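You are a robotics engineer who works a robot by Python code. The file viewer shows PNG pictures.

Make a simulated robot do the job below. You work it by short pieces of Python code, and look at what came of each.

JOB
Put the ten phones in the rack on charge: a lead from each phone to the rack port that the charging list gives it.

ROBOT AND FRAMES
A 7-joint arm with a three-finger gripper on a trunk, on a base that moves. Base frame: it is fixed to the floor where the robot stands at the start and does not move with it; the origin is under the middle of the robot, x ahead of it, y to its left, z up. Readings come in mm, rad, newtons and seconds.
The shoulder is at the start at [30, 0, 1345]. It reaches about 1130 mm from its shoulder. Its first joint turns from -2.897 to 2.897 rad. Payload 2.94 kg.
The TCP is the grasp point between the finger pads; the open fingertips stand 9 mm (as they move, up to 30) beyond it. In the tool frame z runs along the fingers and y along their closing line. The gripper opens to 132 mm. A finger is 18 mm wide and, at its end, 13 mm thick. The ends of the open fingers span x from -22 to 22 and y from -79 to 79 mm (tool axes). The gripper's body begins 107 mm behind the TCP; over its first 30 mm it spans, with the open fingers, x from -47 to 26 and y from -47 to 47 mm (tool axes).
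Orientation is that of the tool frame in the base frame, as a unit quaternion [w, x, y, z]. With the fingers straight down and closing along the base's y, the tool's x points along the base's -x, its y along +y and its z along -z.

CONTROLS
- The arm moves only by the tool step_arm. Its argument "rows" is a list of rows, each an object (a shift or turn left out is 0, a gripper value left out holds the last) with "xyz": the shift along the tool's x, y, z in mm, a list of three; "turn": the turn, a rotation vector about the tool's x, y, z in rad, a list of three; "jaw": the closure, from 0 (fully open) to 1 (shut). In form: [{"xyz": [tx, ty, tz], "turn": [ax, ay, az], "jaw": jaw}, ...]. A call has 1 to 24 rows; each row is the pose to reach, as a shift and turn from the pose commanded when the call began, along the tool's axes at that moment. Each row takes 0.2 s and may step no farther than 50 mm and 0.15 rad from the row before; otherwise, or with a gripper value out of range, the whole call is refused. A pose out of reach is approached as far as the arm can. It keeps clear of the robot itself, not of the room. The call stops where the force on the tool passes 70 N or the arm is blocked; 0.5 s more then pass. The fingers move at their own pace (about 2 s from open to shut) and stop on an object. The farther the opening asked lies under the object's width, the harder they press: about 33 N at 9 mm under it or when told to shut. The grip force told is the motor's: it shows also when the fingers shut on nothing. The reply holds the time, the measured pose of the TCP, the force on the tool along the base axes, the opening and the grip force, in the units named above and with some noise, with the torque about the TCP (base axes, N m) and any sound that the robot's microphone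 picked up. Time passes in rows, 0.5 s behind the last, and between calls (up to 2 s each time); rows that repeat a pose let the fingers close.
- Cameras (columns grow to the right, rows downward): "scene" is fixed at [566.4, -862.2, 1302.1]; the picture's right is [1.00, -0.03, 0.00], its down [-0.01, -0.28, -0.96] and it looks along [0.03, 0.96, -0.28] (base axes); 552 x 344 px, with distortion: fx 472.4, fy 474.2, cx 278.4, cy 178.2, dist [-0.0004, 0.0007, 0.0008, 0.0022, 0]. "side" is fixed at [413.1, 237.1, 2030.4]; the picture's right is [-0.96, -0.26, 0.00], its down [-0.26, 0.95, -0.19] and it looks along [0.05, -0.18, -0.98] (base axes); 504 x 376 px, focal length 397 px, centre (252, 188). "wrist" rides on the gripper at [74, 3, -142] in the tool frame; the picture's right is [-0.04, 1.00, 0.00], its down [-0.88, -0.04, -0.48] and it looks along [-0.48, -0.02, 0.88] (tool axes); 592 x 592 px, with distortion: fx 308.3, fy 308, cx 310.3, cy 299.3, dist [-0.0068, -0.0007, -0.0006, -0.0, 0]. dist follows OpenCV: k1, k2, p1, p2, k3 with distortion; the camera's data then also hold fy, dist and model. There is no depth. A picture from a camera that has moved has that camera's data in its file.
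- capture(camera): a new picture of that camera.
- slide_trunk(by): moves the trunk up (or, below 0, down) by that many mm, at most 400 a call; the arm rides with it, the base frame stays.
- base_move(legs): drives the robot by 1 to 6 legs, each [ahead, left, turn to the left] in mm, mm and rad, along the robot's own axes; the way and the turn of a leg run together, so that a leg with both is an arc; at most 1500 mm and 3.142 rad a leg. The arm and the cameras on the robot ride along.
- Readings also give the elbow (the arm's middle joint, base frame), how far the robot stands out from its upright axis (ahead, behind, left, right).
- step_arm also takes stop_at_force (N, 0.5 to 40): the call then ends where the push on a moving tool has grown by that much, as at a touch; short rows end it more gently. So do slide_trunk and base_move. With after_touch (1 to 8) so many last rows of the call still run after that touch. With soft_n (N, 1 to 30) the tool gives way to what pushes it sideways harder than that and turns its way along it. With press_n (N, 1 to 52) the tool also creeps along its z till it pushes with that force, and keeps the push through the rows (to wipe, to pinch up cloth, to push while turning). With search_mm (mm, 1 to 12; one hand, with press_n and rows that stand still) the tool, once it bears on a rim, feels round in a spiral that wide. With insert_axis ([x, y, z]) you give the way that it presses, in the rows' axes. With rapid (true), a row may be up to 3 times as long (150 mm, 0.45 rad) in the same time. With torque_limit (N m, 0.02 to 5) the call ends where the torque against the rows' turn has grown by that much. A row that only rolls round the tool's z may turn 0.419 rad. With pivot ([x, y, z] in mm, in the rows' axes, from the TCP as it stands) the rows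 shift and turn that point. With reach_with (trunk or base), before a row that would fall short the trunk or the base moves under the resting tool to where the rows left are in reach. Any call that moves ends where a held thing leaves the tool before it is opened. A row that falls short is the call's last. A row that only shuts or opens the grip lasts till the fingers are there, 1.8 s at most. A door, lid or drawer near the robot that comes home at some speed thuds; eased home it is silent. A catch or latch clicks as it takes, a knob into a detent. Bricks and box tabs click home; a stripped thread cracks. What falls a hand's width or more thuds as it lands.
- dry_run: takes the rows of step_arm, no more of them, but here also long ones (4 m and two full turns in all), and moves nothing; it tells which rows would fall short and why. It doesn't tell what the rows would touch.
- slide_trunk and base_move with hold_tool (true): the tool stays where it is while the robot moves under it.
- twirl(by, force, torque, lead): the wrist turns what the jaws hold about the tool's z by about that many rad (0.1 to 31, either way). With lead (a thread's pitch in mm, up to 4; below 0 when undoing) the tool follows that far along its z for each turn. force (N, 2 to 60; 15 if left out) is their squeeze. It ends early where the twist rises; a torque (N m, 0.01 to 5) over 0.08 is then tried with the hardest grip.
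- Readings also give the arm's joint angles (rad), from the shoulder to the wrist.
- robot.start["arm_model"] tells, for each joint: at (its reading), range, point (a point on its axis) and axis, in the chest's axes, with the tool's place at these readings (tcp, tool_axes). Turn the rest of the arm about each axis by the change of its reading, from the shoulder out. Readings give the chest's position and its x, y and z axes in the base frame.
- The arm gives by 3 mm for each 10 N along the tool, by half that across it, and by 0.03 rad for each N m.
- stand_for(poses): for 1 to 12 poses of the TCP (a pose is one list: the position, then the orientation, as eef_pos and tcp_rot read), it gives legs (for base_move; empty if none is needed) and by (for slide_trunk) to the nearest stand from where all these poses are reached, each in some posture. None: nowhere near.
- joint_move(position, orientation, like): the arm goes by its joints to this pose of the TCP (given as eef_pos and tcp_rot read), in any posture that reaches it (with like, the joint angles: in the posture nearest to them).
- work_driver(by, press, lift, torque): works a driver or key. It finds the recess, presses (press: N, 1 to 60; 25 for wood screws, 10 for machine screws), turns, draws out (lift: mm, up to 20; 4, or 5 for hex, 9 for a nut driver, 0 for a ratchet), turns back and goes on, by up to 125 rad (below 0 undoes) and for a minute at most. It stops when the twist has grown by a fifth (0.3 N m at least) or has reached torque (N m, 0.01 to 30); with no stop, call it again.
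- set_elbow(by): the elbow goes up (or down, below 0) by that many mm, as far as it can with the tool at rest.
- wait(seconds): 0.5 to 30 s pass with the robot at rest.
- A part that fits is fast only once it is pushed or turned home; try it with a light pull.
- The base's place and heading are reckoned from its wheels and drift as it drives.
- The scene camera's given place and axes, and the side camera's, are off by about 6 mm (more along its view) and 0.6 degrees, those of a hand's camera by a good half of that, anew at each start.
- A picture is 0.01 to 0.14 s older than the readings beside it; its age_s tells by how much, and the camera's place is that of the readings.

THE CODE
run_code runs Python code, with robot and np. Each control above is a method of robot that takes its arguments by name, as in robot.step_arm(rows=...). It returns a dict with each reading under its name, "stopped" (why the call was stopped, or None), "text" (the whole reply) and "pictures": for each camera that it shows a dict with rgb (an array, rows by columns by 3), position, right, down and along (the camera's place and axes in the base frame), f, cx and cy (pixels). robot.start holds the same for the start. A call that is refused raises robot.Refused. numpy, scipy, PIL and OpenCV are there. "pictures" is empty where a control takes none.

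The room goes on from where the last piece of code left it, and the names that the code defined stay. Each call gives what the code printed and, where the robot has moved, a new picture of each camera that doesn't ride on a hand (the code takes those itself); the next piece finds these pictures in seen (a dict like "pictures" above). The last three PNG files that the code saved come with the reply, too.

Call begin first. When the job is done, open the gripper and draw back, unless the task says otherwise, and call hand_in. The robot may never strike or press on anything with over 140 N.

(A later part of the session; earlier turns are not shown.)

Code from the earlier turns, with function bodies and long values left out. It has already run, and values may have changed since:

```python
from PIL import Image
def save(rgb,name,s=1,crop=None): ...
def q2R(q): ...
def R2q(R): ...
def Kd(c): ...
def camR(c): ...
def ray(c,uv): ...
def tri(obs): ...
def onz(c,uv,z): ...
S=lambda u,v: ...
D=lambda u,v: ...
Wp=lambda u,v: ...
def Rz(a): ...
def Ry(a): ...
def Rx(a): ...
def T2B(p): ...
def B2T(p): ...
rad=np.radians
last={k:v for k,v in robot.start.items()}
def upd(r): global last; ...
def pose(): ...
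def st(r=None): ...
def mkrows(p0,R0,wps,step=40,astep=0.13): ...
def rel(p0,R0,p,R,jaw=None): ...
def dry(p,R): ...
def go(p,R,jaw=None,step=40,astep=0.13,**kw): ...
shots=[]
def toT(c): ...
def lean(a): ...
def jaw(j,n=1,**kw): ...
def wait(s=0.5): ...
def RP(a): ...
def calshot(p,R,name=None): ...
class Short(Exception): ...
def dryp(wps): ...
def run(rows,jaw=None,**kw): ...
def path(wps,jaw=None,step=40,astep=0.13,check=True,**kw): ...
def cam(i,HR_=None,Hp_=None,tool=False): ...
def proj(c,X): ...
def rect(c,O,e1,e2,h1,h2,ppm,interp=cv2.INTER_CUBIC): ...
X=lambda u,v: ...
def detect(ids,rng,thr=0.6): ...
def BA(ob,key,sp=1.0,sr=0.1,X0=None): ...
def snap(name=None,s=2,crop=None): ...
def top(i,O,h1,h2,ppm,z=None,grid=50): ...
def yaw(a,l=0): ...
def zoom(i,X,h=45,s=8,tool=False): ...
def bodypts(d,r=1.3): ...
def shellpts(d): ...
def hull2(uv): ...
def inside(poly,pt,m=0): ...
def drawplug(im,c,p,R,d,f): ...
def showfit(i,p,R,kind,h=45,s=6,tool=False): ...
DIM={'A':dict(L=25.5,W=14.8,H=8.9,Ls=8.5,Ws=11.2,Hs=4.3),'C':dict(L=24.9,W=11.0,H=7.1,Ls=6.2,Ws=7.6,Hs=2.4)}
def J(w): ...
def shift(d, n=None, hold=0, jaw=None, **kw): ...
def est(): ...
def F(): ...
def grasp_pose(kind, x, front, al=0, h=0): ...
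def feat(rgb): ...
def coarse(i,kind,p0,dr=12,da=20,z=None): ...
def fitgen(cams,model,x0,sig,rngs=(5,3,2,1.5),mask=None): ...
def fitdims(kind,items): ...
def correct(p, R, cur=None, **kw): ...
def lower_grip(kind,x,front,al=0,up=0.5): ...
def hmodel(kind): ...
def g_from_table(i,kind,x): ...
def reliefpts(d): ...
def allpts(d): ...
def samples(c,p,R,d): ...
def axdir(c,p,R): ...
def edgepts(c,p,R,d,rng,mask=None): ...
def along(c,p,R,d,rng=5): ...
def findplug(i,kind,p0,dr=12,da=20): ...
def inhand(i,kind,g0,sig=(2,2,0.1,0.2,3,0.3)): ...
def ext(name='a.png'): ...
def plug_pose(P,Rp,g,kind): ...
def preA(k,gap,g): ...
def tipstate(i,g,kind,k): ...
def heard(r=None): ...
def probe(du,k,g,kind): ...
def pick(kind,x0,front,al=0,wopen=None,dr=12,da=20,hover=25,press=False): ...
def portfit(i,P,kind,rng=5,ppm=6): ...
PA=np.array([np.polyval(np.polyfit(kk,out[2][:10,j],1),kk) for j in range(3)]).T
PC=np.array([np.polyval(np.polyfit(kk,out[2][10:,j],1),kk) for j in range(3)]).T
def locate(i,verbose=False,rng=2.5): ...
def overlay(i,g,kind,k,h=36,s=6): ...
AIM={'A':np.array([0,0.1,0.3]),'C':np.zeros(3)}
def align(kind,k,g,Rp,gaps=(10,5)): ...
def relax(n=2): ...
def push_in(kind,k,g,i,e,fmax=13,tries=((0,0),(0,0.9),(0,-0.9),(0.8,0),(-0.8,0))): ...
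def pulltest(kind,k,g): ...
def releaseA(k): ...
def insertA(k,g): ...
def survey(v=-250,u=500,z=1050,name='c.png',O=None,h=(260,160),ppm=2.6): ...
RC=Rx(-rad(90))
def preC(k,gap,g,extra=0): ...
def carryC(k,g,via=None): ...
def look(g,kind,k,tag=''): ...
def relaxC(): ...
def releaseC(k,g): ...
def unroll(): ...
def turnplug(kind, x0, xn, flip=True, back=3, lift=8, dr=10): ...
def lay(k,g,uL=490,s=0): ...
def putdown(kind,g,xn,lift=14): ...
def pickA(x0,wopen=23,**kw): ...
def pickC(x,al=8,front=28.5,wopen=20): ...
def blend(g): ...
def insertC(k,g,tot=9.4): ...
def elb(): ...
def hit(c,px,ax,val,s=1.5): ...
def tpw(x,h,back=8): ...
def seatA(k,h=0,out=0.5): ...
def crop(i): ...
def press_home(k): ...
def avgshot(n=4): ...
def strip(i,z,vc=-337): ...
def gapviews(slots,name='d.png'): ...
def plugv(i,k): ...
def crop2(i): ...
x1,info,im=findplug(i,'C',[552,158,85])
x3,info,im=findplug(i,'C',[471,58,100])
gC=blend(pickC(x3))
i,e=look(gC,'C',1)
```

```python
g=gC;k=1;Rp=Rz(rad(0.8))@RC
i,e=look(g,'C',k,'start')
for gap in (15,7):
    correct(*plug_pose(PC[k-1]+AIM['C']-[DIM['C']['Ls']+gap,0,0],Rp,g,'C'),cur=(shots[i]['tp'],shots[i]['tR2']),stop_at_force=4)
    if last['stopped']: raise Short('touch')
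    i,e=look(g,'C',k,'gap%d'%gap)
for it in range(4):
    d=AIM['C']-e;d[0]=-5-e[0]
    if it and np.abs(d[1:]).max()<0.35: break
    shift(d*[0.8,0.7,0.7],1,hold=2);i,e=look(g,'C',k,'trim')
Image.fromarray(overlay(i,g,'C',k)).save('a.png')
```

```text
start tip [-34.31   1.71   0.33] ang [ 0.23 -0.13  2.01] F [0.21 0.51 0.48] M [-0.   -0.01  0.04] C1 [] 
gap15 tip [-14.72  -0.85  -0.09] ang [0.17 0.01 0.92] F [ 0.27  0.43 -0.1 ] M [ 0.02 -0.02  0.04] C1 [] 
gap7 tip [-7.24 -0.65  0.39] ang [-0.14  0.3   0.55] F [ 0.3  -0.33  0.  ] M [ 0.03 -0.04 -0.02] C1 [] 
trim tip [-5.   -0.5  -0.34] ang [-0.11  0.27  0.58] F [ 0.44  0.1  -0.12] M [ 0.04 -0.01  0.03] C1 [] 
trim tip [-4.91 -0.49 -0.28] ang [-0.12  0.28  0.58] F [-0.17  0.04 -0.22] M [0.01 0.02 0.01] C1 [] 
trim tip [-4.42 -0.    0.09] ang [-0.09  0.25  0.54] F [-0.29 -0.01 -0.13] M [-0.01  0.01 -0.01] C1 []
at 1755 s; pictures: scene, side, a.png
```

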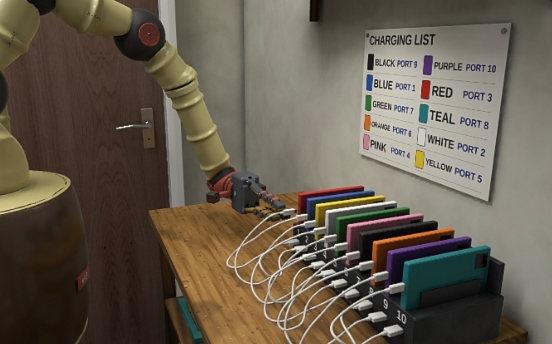

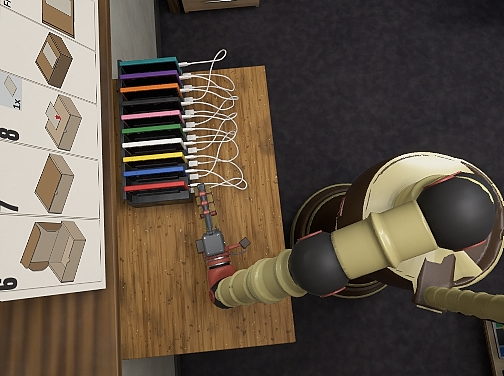

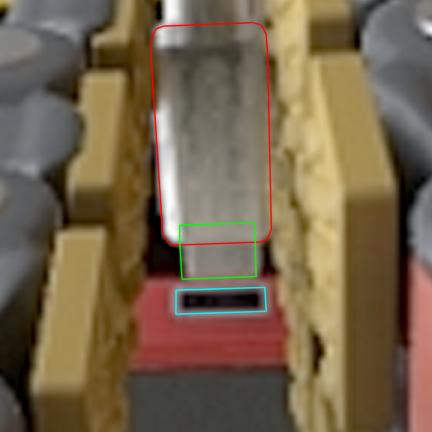

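```python
ok,e=push_in('C',1,gC,i,e,fmax=11,tries=((0,0),(0.7,0),(-0.7,0)));print(ok,e);st()
if ok and -F()[0]<9:
    shift([1.6,0,0],4,hold=2,stop_at_force=6);i,e=look(gC,'C',1,'home')
save(shots[i]['rgb'],'b.png',3,(200,160,460,420))
```

```text
touch tip [2.6  0.09 0.09] ang [-0.32  0.38  0.06] F [-1.56 -0.15  0.7 ] M [ 0.01 -0.   -0.03]  [] STOP
push tip [ 5.7  -0.18  0.51] ang [-0.47 -0.07  0.14] F [-7.32 -0.07  0.  ] M [ 0.04  0.01 -0.2 ]  ['heard: snap'] 
True [ 5.7  -0.18  0.51]
t 1762.4 p [ 599.26 -128.12  963.  ] z [ 0.14 -0.99  0.01] x [-0.99 -0.14 -0.  ] F [-7.32 -0.07  0.  ] w 12.2 gf 32.9 stop None q [-0.64  0.61  1.18  0.92 -1.46  1.63  1.14]
home tip [ 5.93  0.02 -0.11] ang [-0.56  0.03  0.  ] F [-10.06   0.35  -0.5 ] M [ 0.02  0.   -0.28]  []
at 1764 s; pictures: scene, side, a.png, b.png
```

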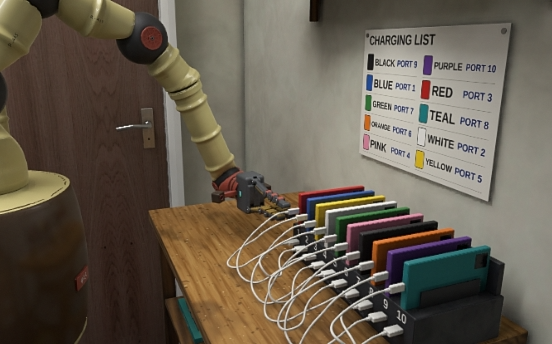

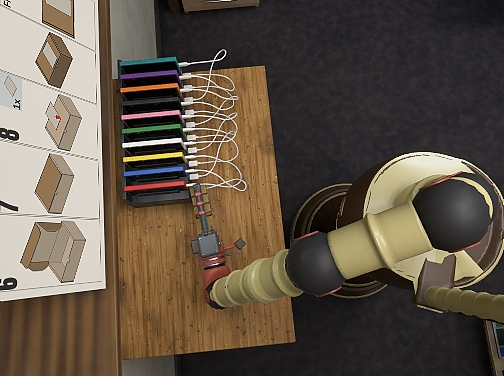

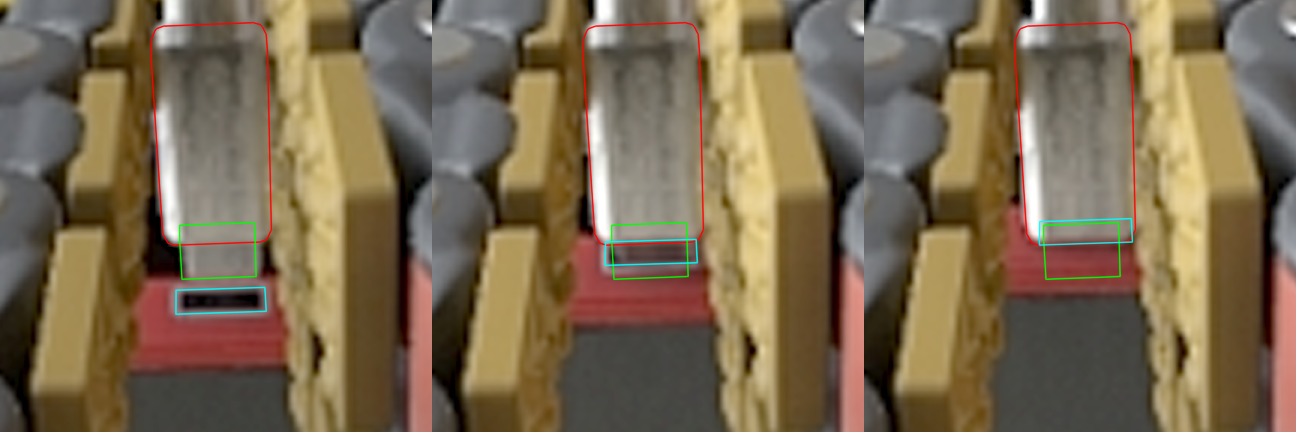

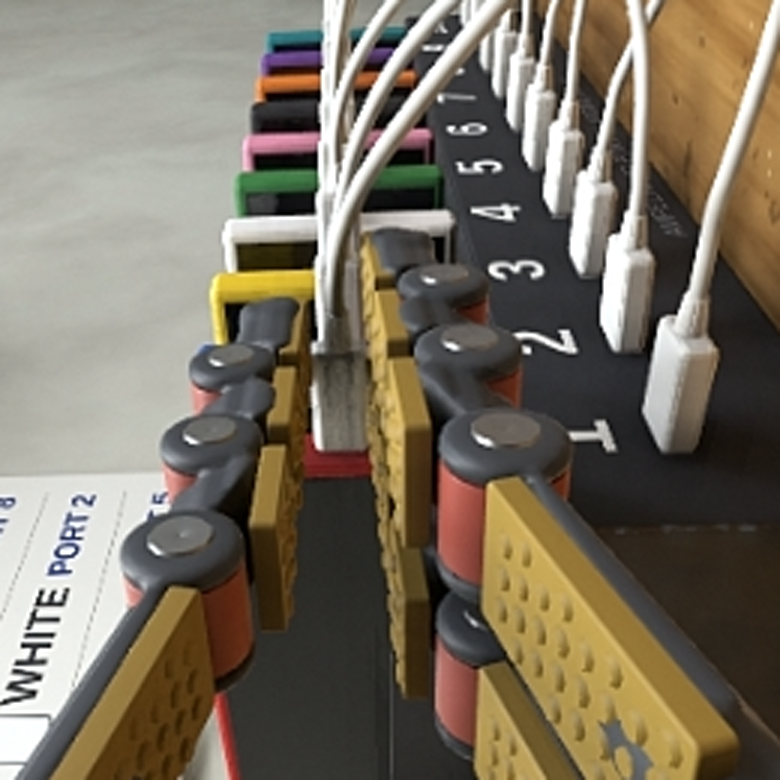

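```python
i=releaseC(1,gC);save(shots[i]['rgb'],'b.png',3,(200,160,460,420));unroll();st()
go([600,-120,1065],yaw(0),jaw=J(130),step=25);jaw(J(130))
go([700,-157,1060],yaw(0),step=25)
G=gapviews(range(1,11))
Image.fromarray(np.vstack([np.hstack(G[:5]),np.hstack(G[5:])])).save('d.png')
```

```text
relaxed tip [ 6.23  0.75 -0.1 ] ang [-0.38  0.06  0.55] F [-0.65  0.23 -1.28] M [ 0.04  0.02 -0.04]  [] 
pull tip [ 5.98 -0.15  0.87] ang [-0.39  0.05  0.57] F [ 0.26 -0.15 -0.49] M [ 0.04  0.04 -0.03]  [] 
t 1776.7 p [ 521.33  -10.91 1069.6 ] z [ 0.  0. -1.] x [-1.  0. -0.] F [ 0.94  0.49 -0.4 ] w 20.1 gf 0.0 stop None q [-0.36 -0.16  0.92  1.53  0.01  0.85 -0.01]
at 1815 s; pictures: scene, side, b.png, d.png
```

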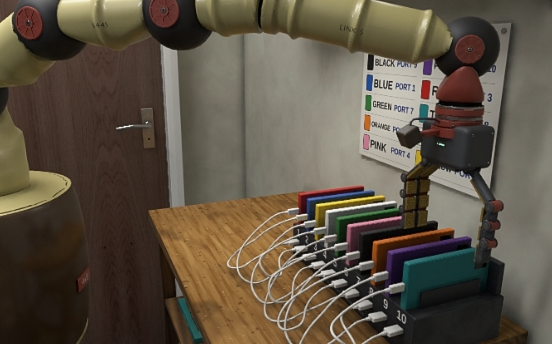

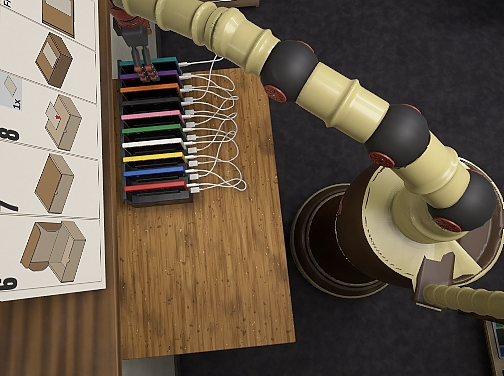

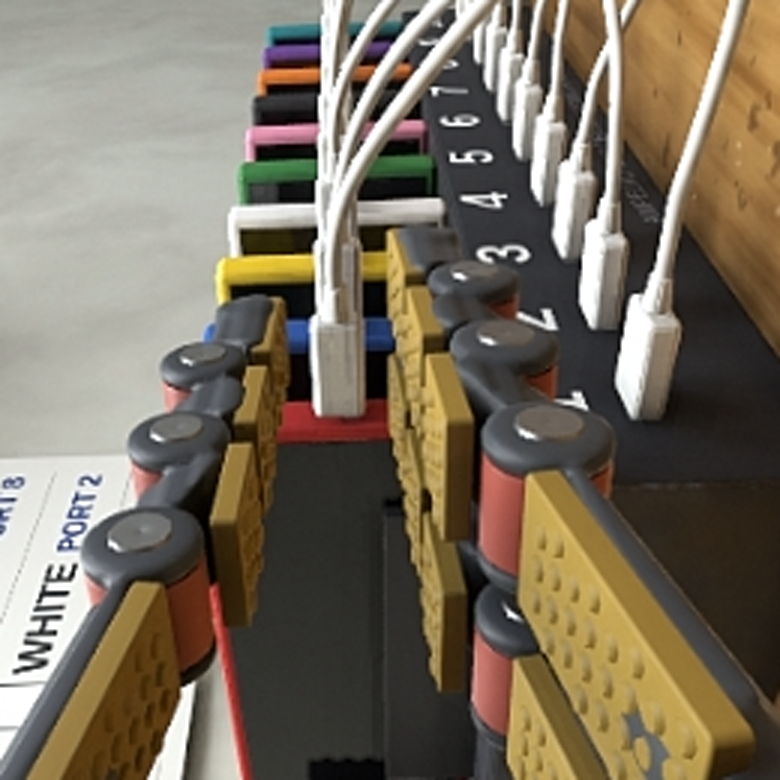

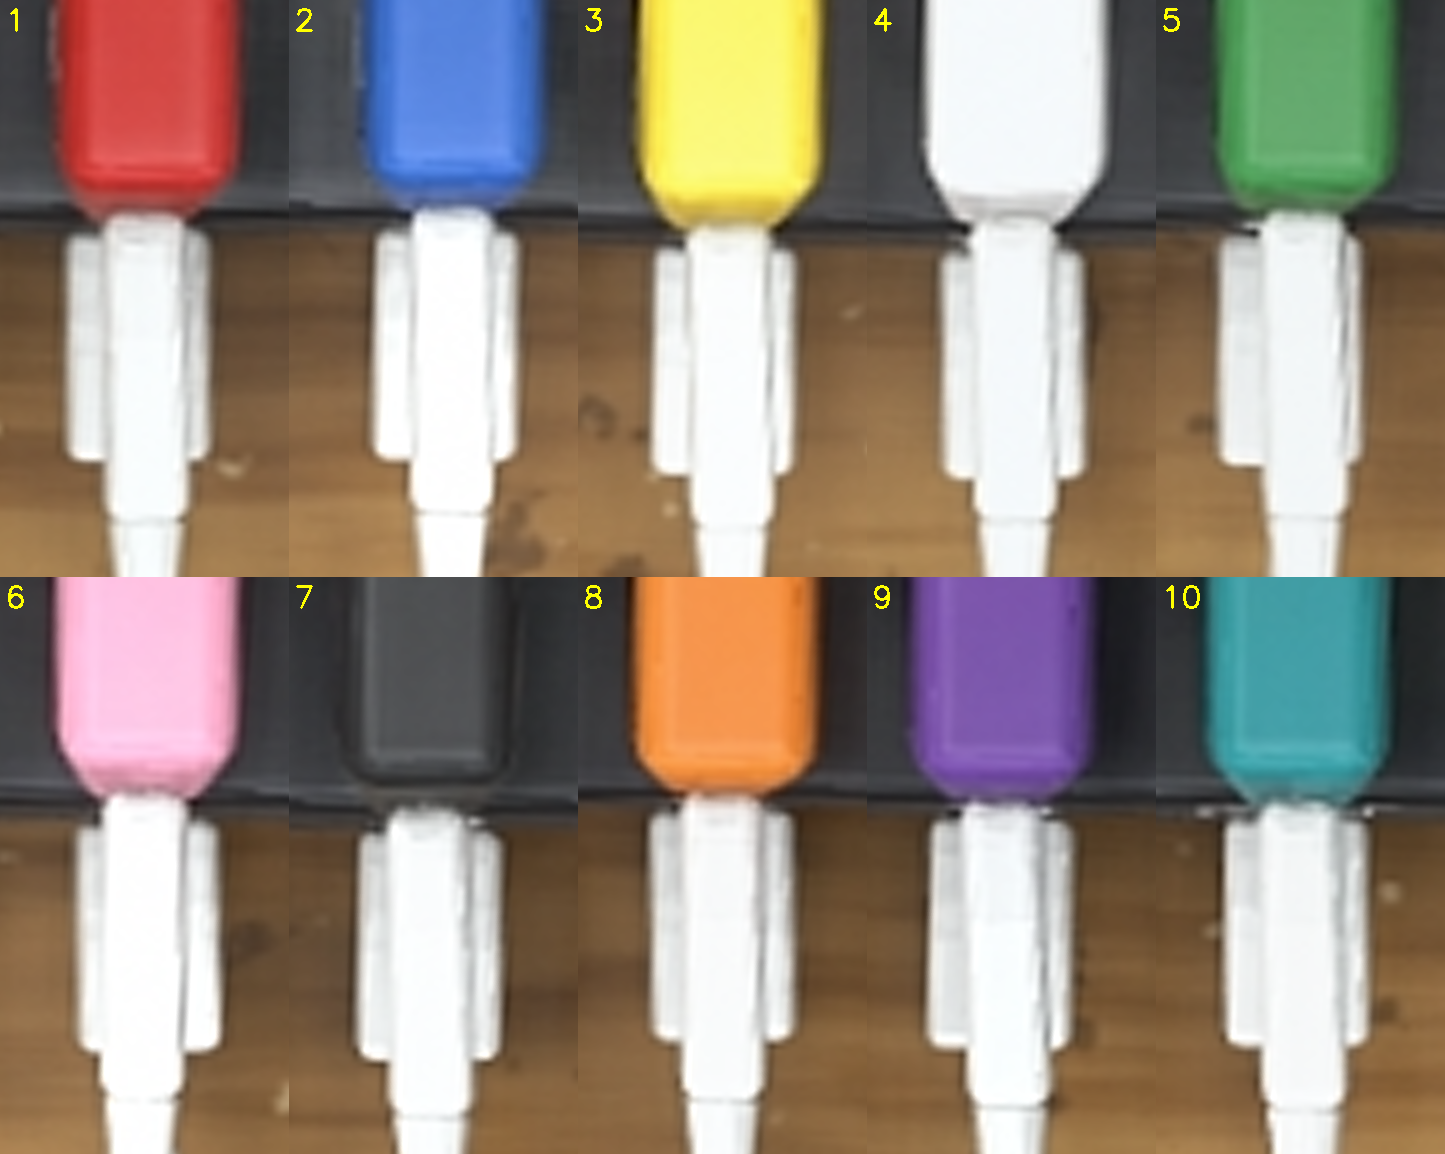

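```python
go([620,-500,1060],yaw(0),step=25)
ims={}
for ks,v in(((9,10),-497),((7,8),-417),((5,6),-337),((3,4),-257),((1,2),-177)):
    go([575,v,1020],yaw(0),step=20);wait(.5);i=avgshot(3)
    for k in ks:
        im=rect(cam(i),[631.8,PA[k-1][1],895],[0,-1,0],[0,0,-1],14,38,8).copy();ims[k]=im
Image.fromarray(np.vstack([np.hstack([ims[k] for k in range(1,6)]),np.hstack([ims[k] for k in range(6,11)])])).save('d.png')
go([490,-337,1130],yaw(0),step=25);wait(.5);i=avgshot(3)
Image.fromarray(rect(cam(i),[560,-350,900],[0,-1,0],[-1,0,0],280,150,3)).save('c.png')
```

```text
at 1840 s; pictures: scene, side, d.png, c.png
```

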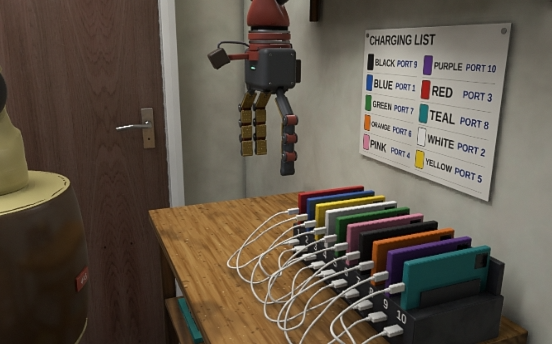

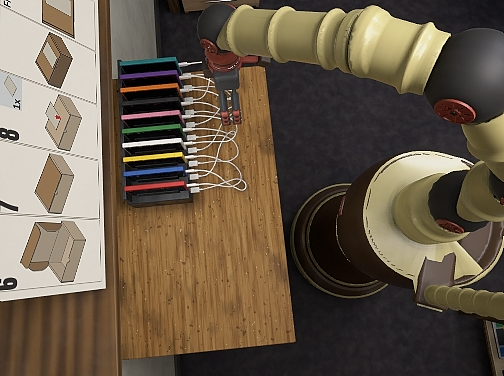

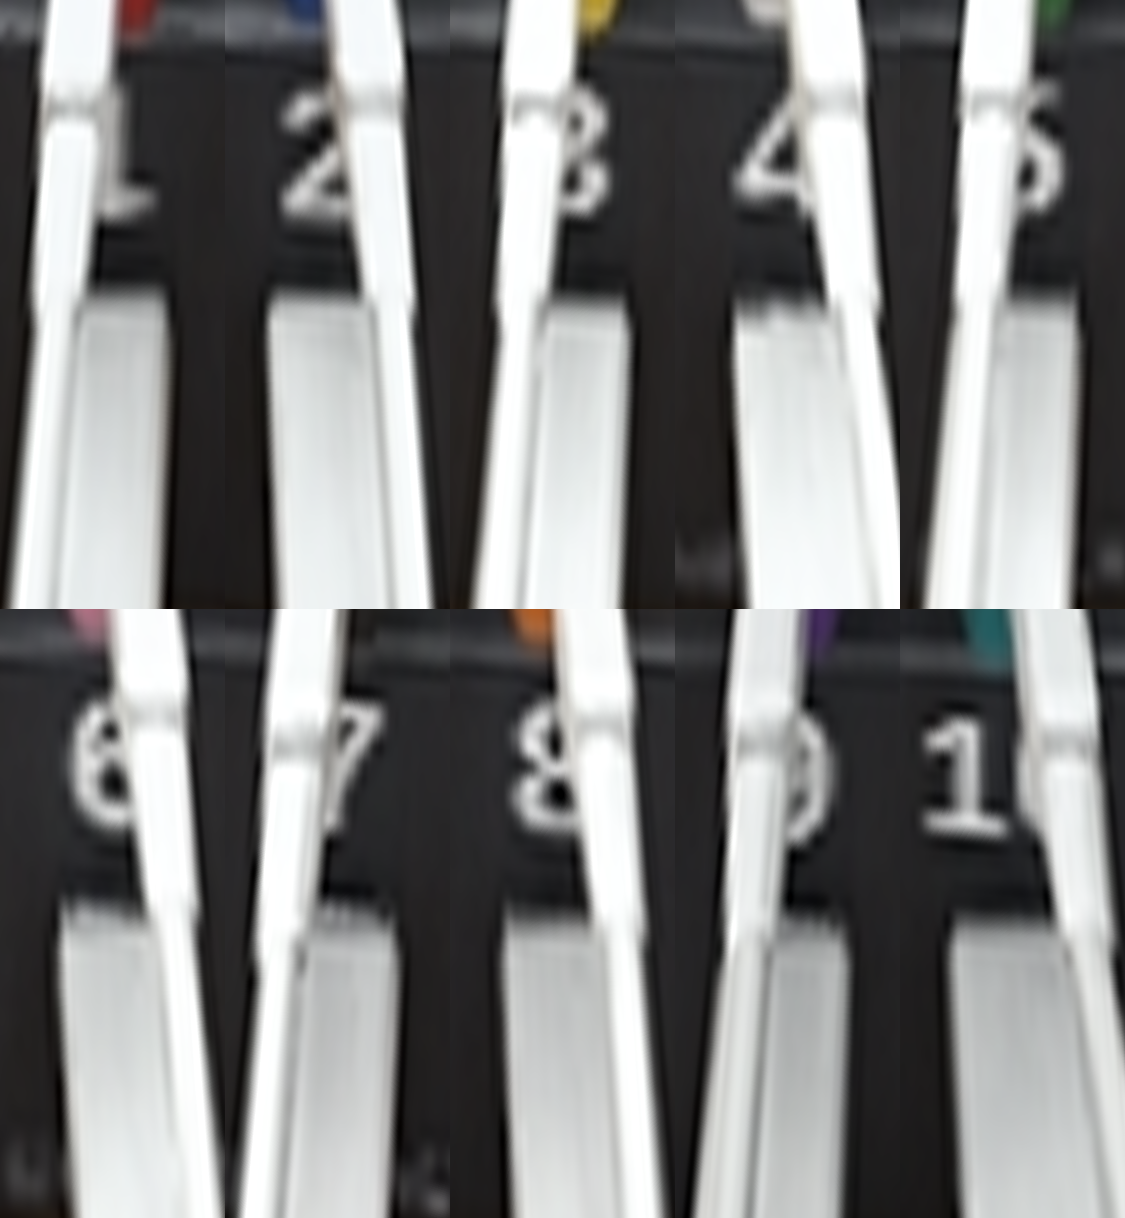

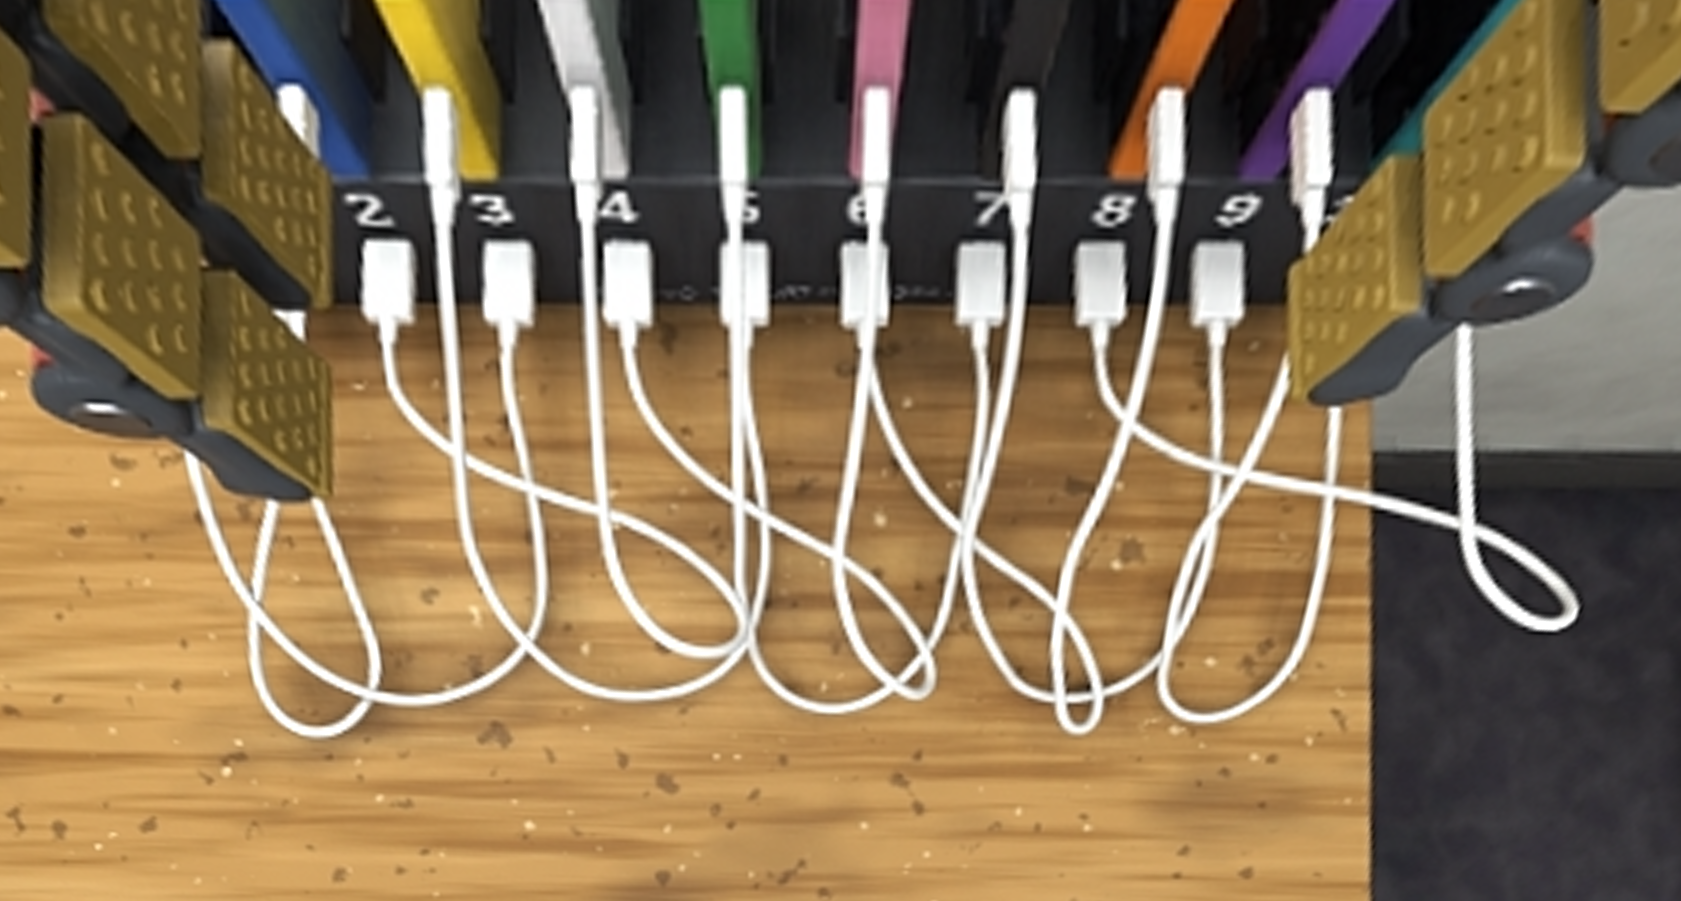

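```python
go([470,-250,1150],yaw(0),step=25);wait(.5);i=avgshot(2)
Image.fromarray(rect(cam(i),[560,-330,900],[0,-1,0],[-1,0,0],280,150,3)).save('c.png')
go([430,80,1200],yaw(0),jaw=0,step=30);wait(5);st();print(heard());ext('a.png')
```

```text
t 1851.6 p [ 428.98   80.89 1200.  ] z [-0.   -0.01 -1.  ] x [-1. -0.  0.] F [-0.24 -0.34 -0.3 ] w 131.9 gf 0.0 stop None q [-0.59 -0.36  0.67  1.77 -0.01  1.06  0.23]
[]
at 1852 s; pictures: scene, side, c.png, a.png
```

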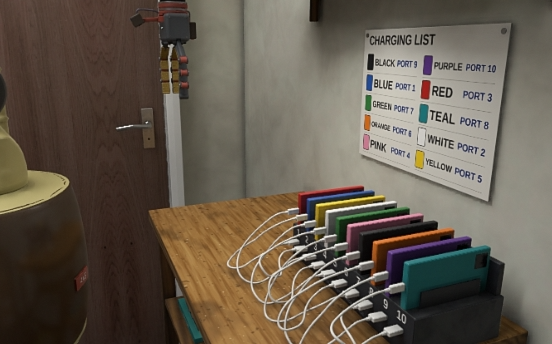

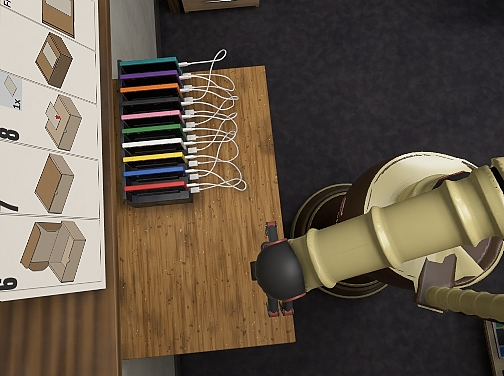

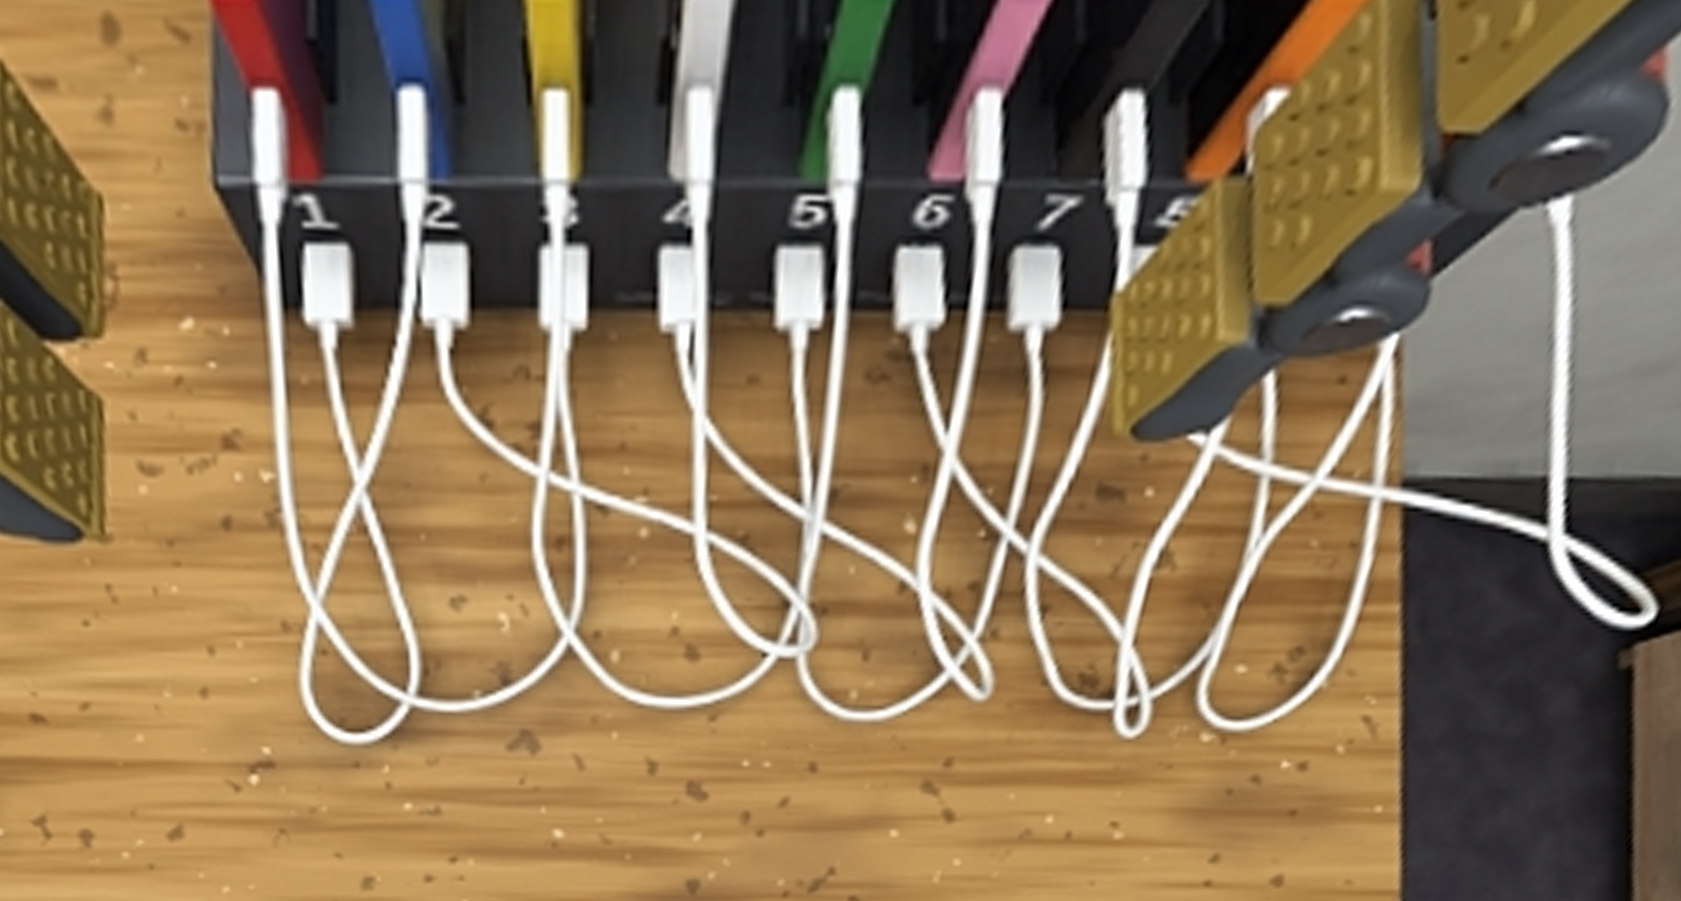

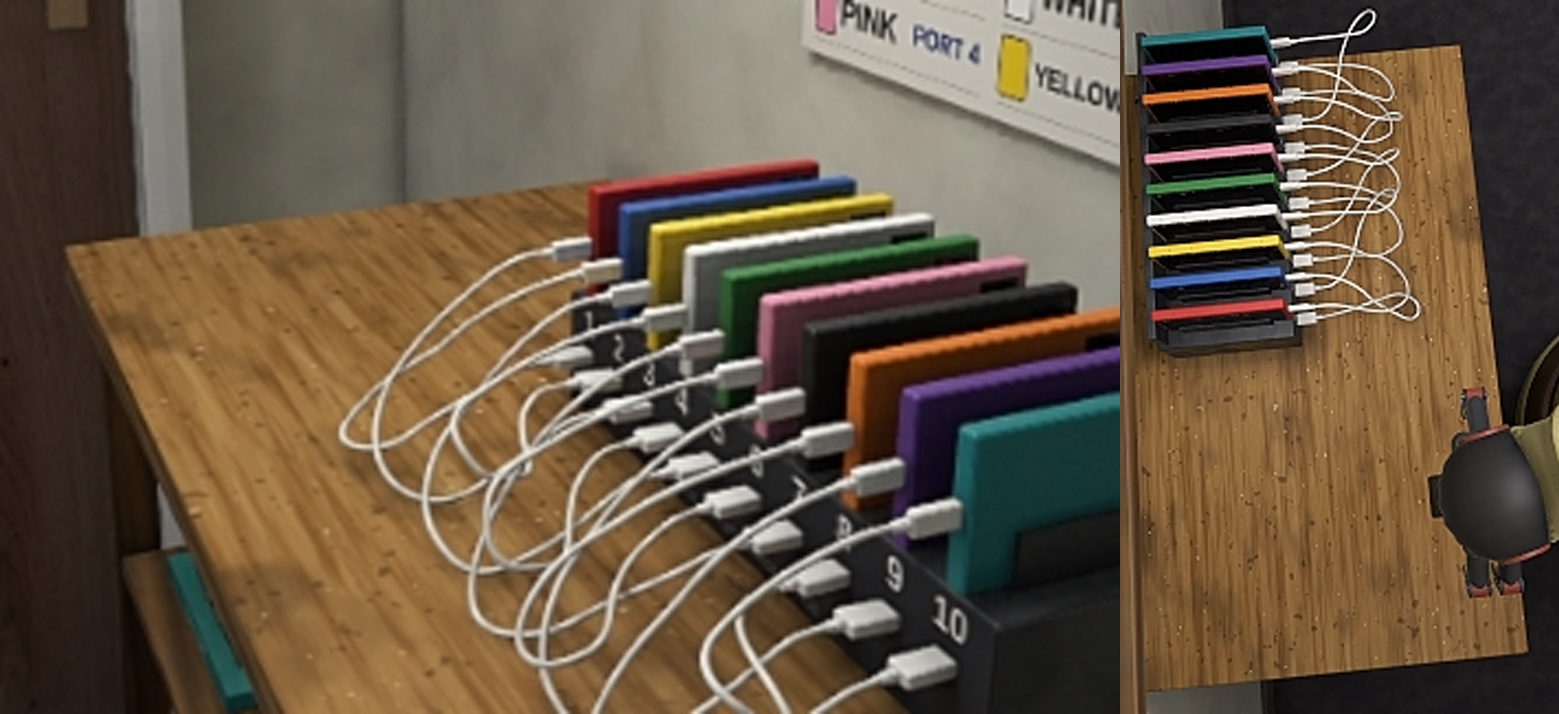

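Request:
hand_in()

```text
Handed in.
```

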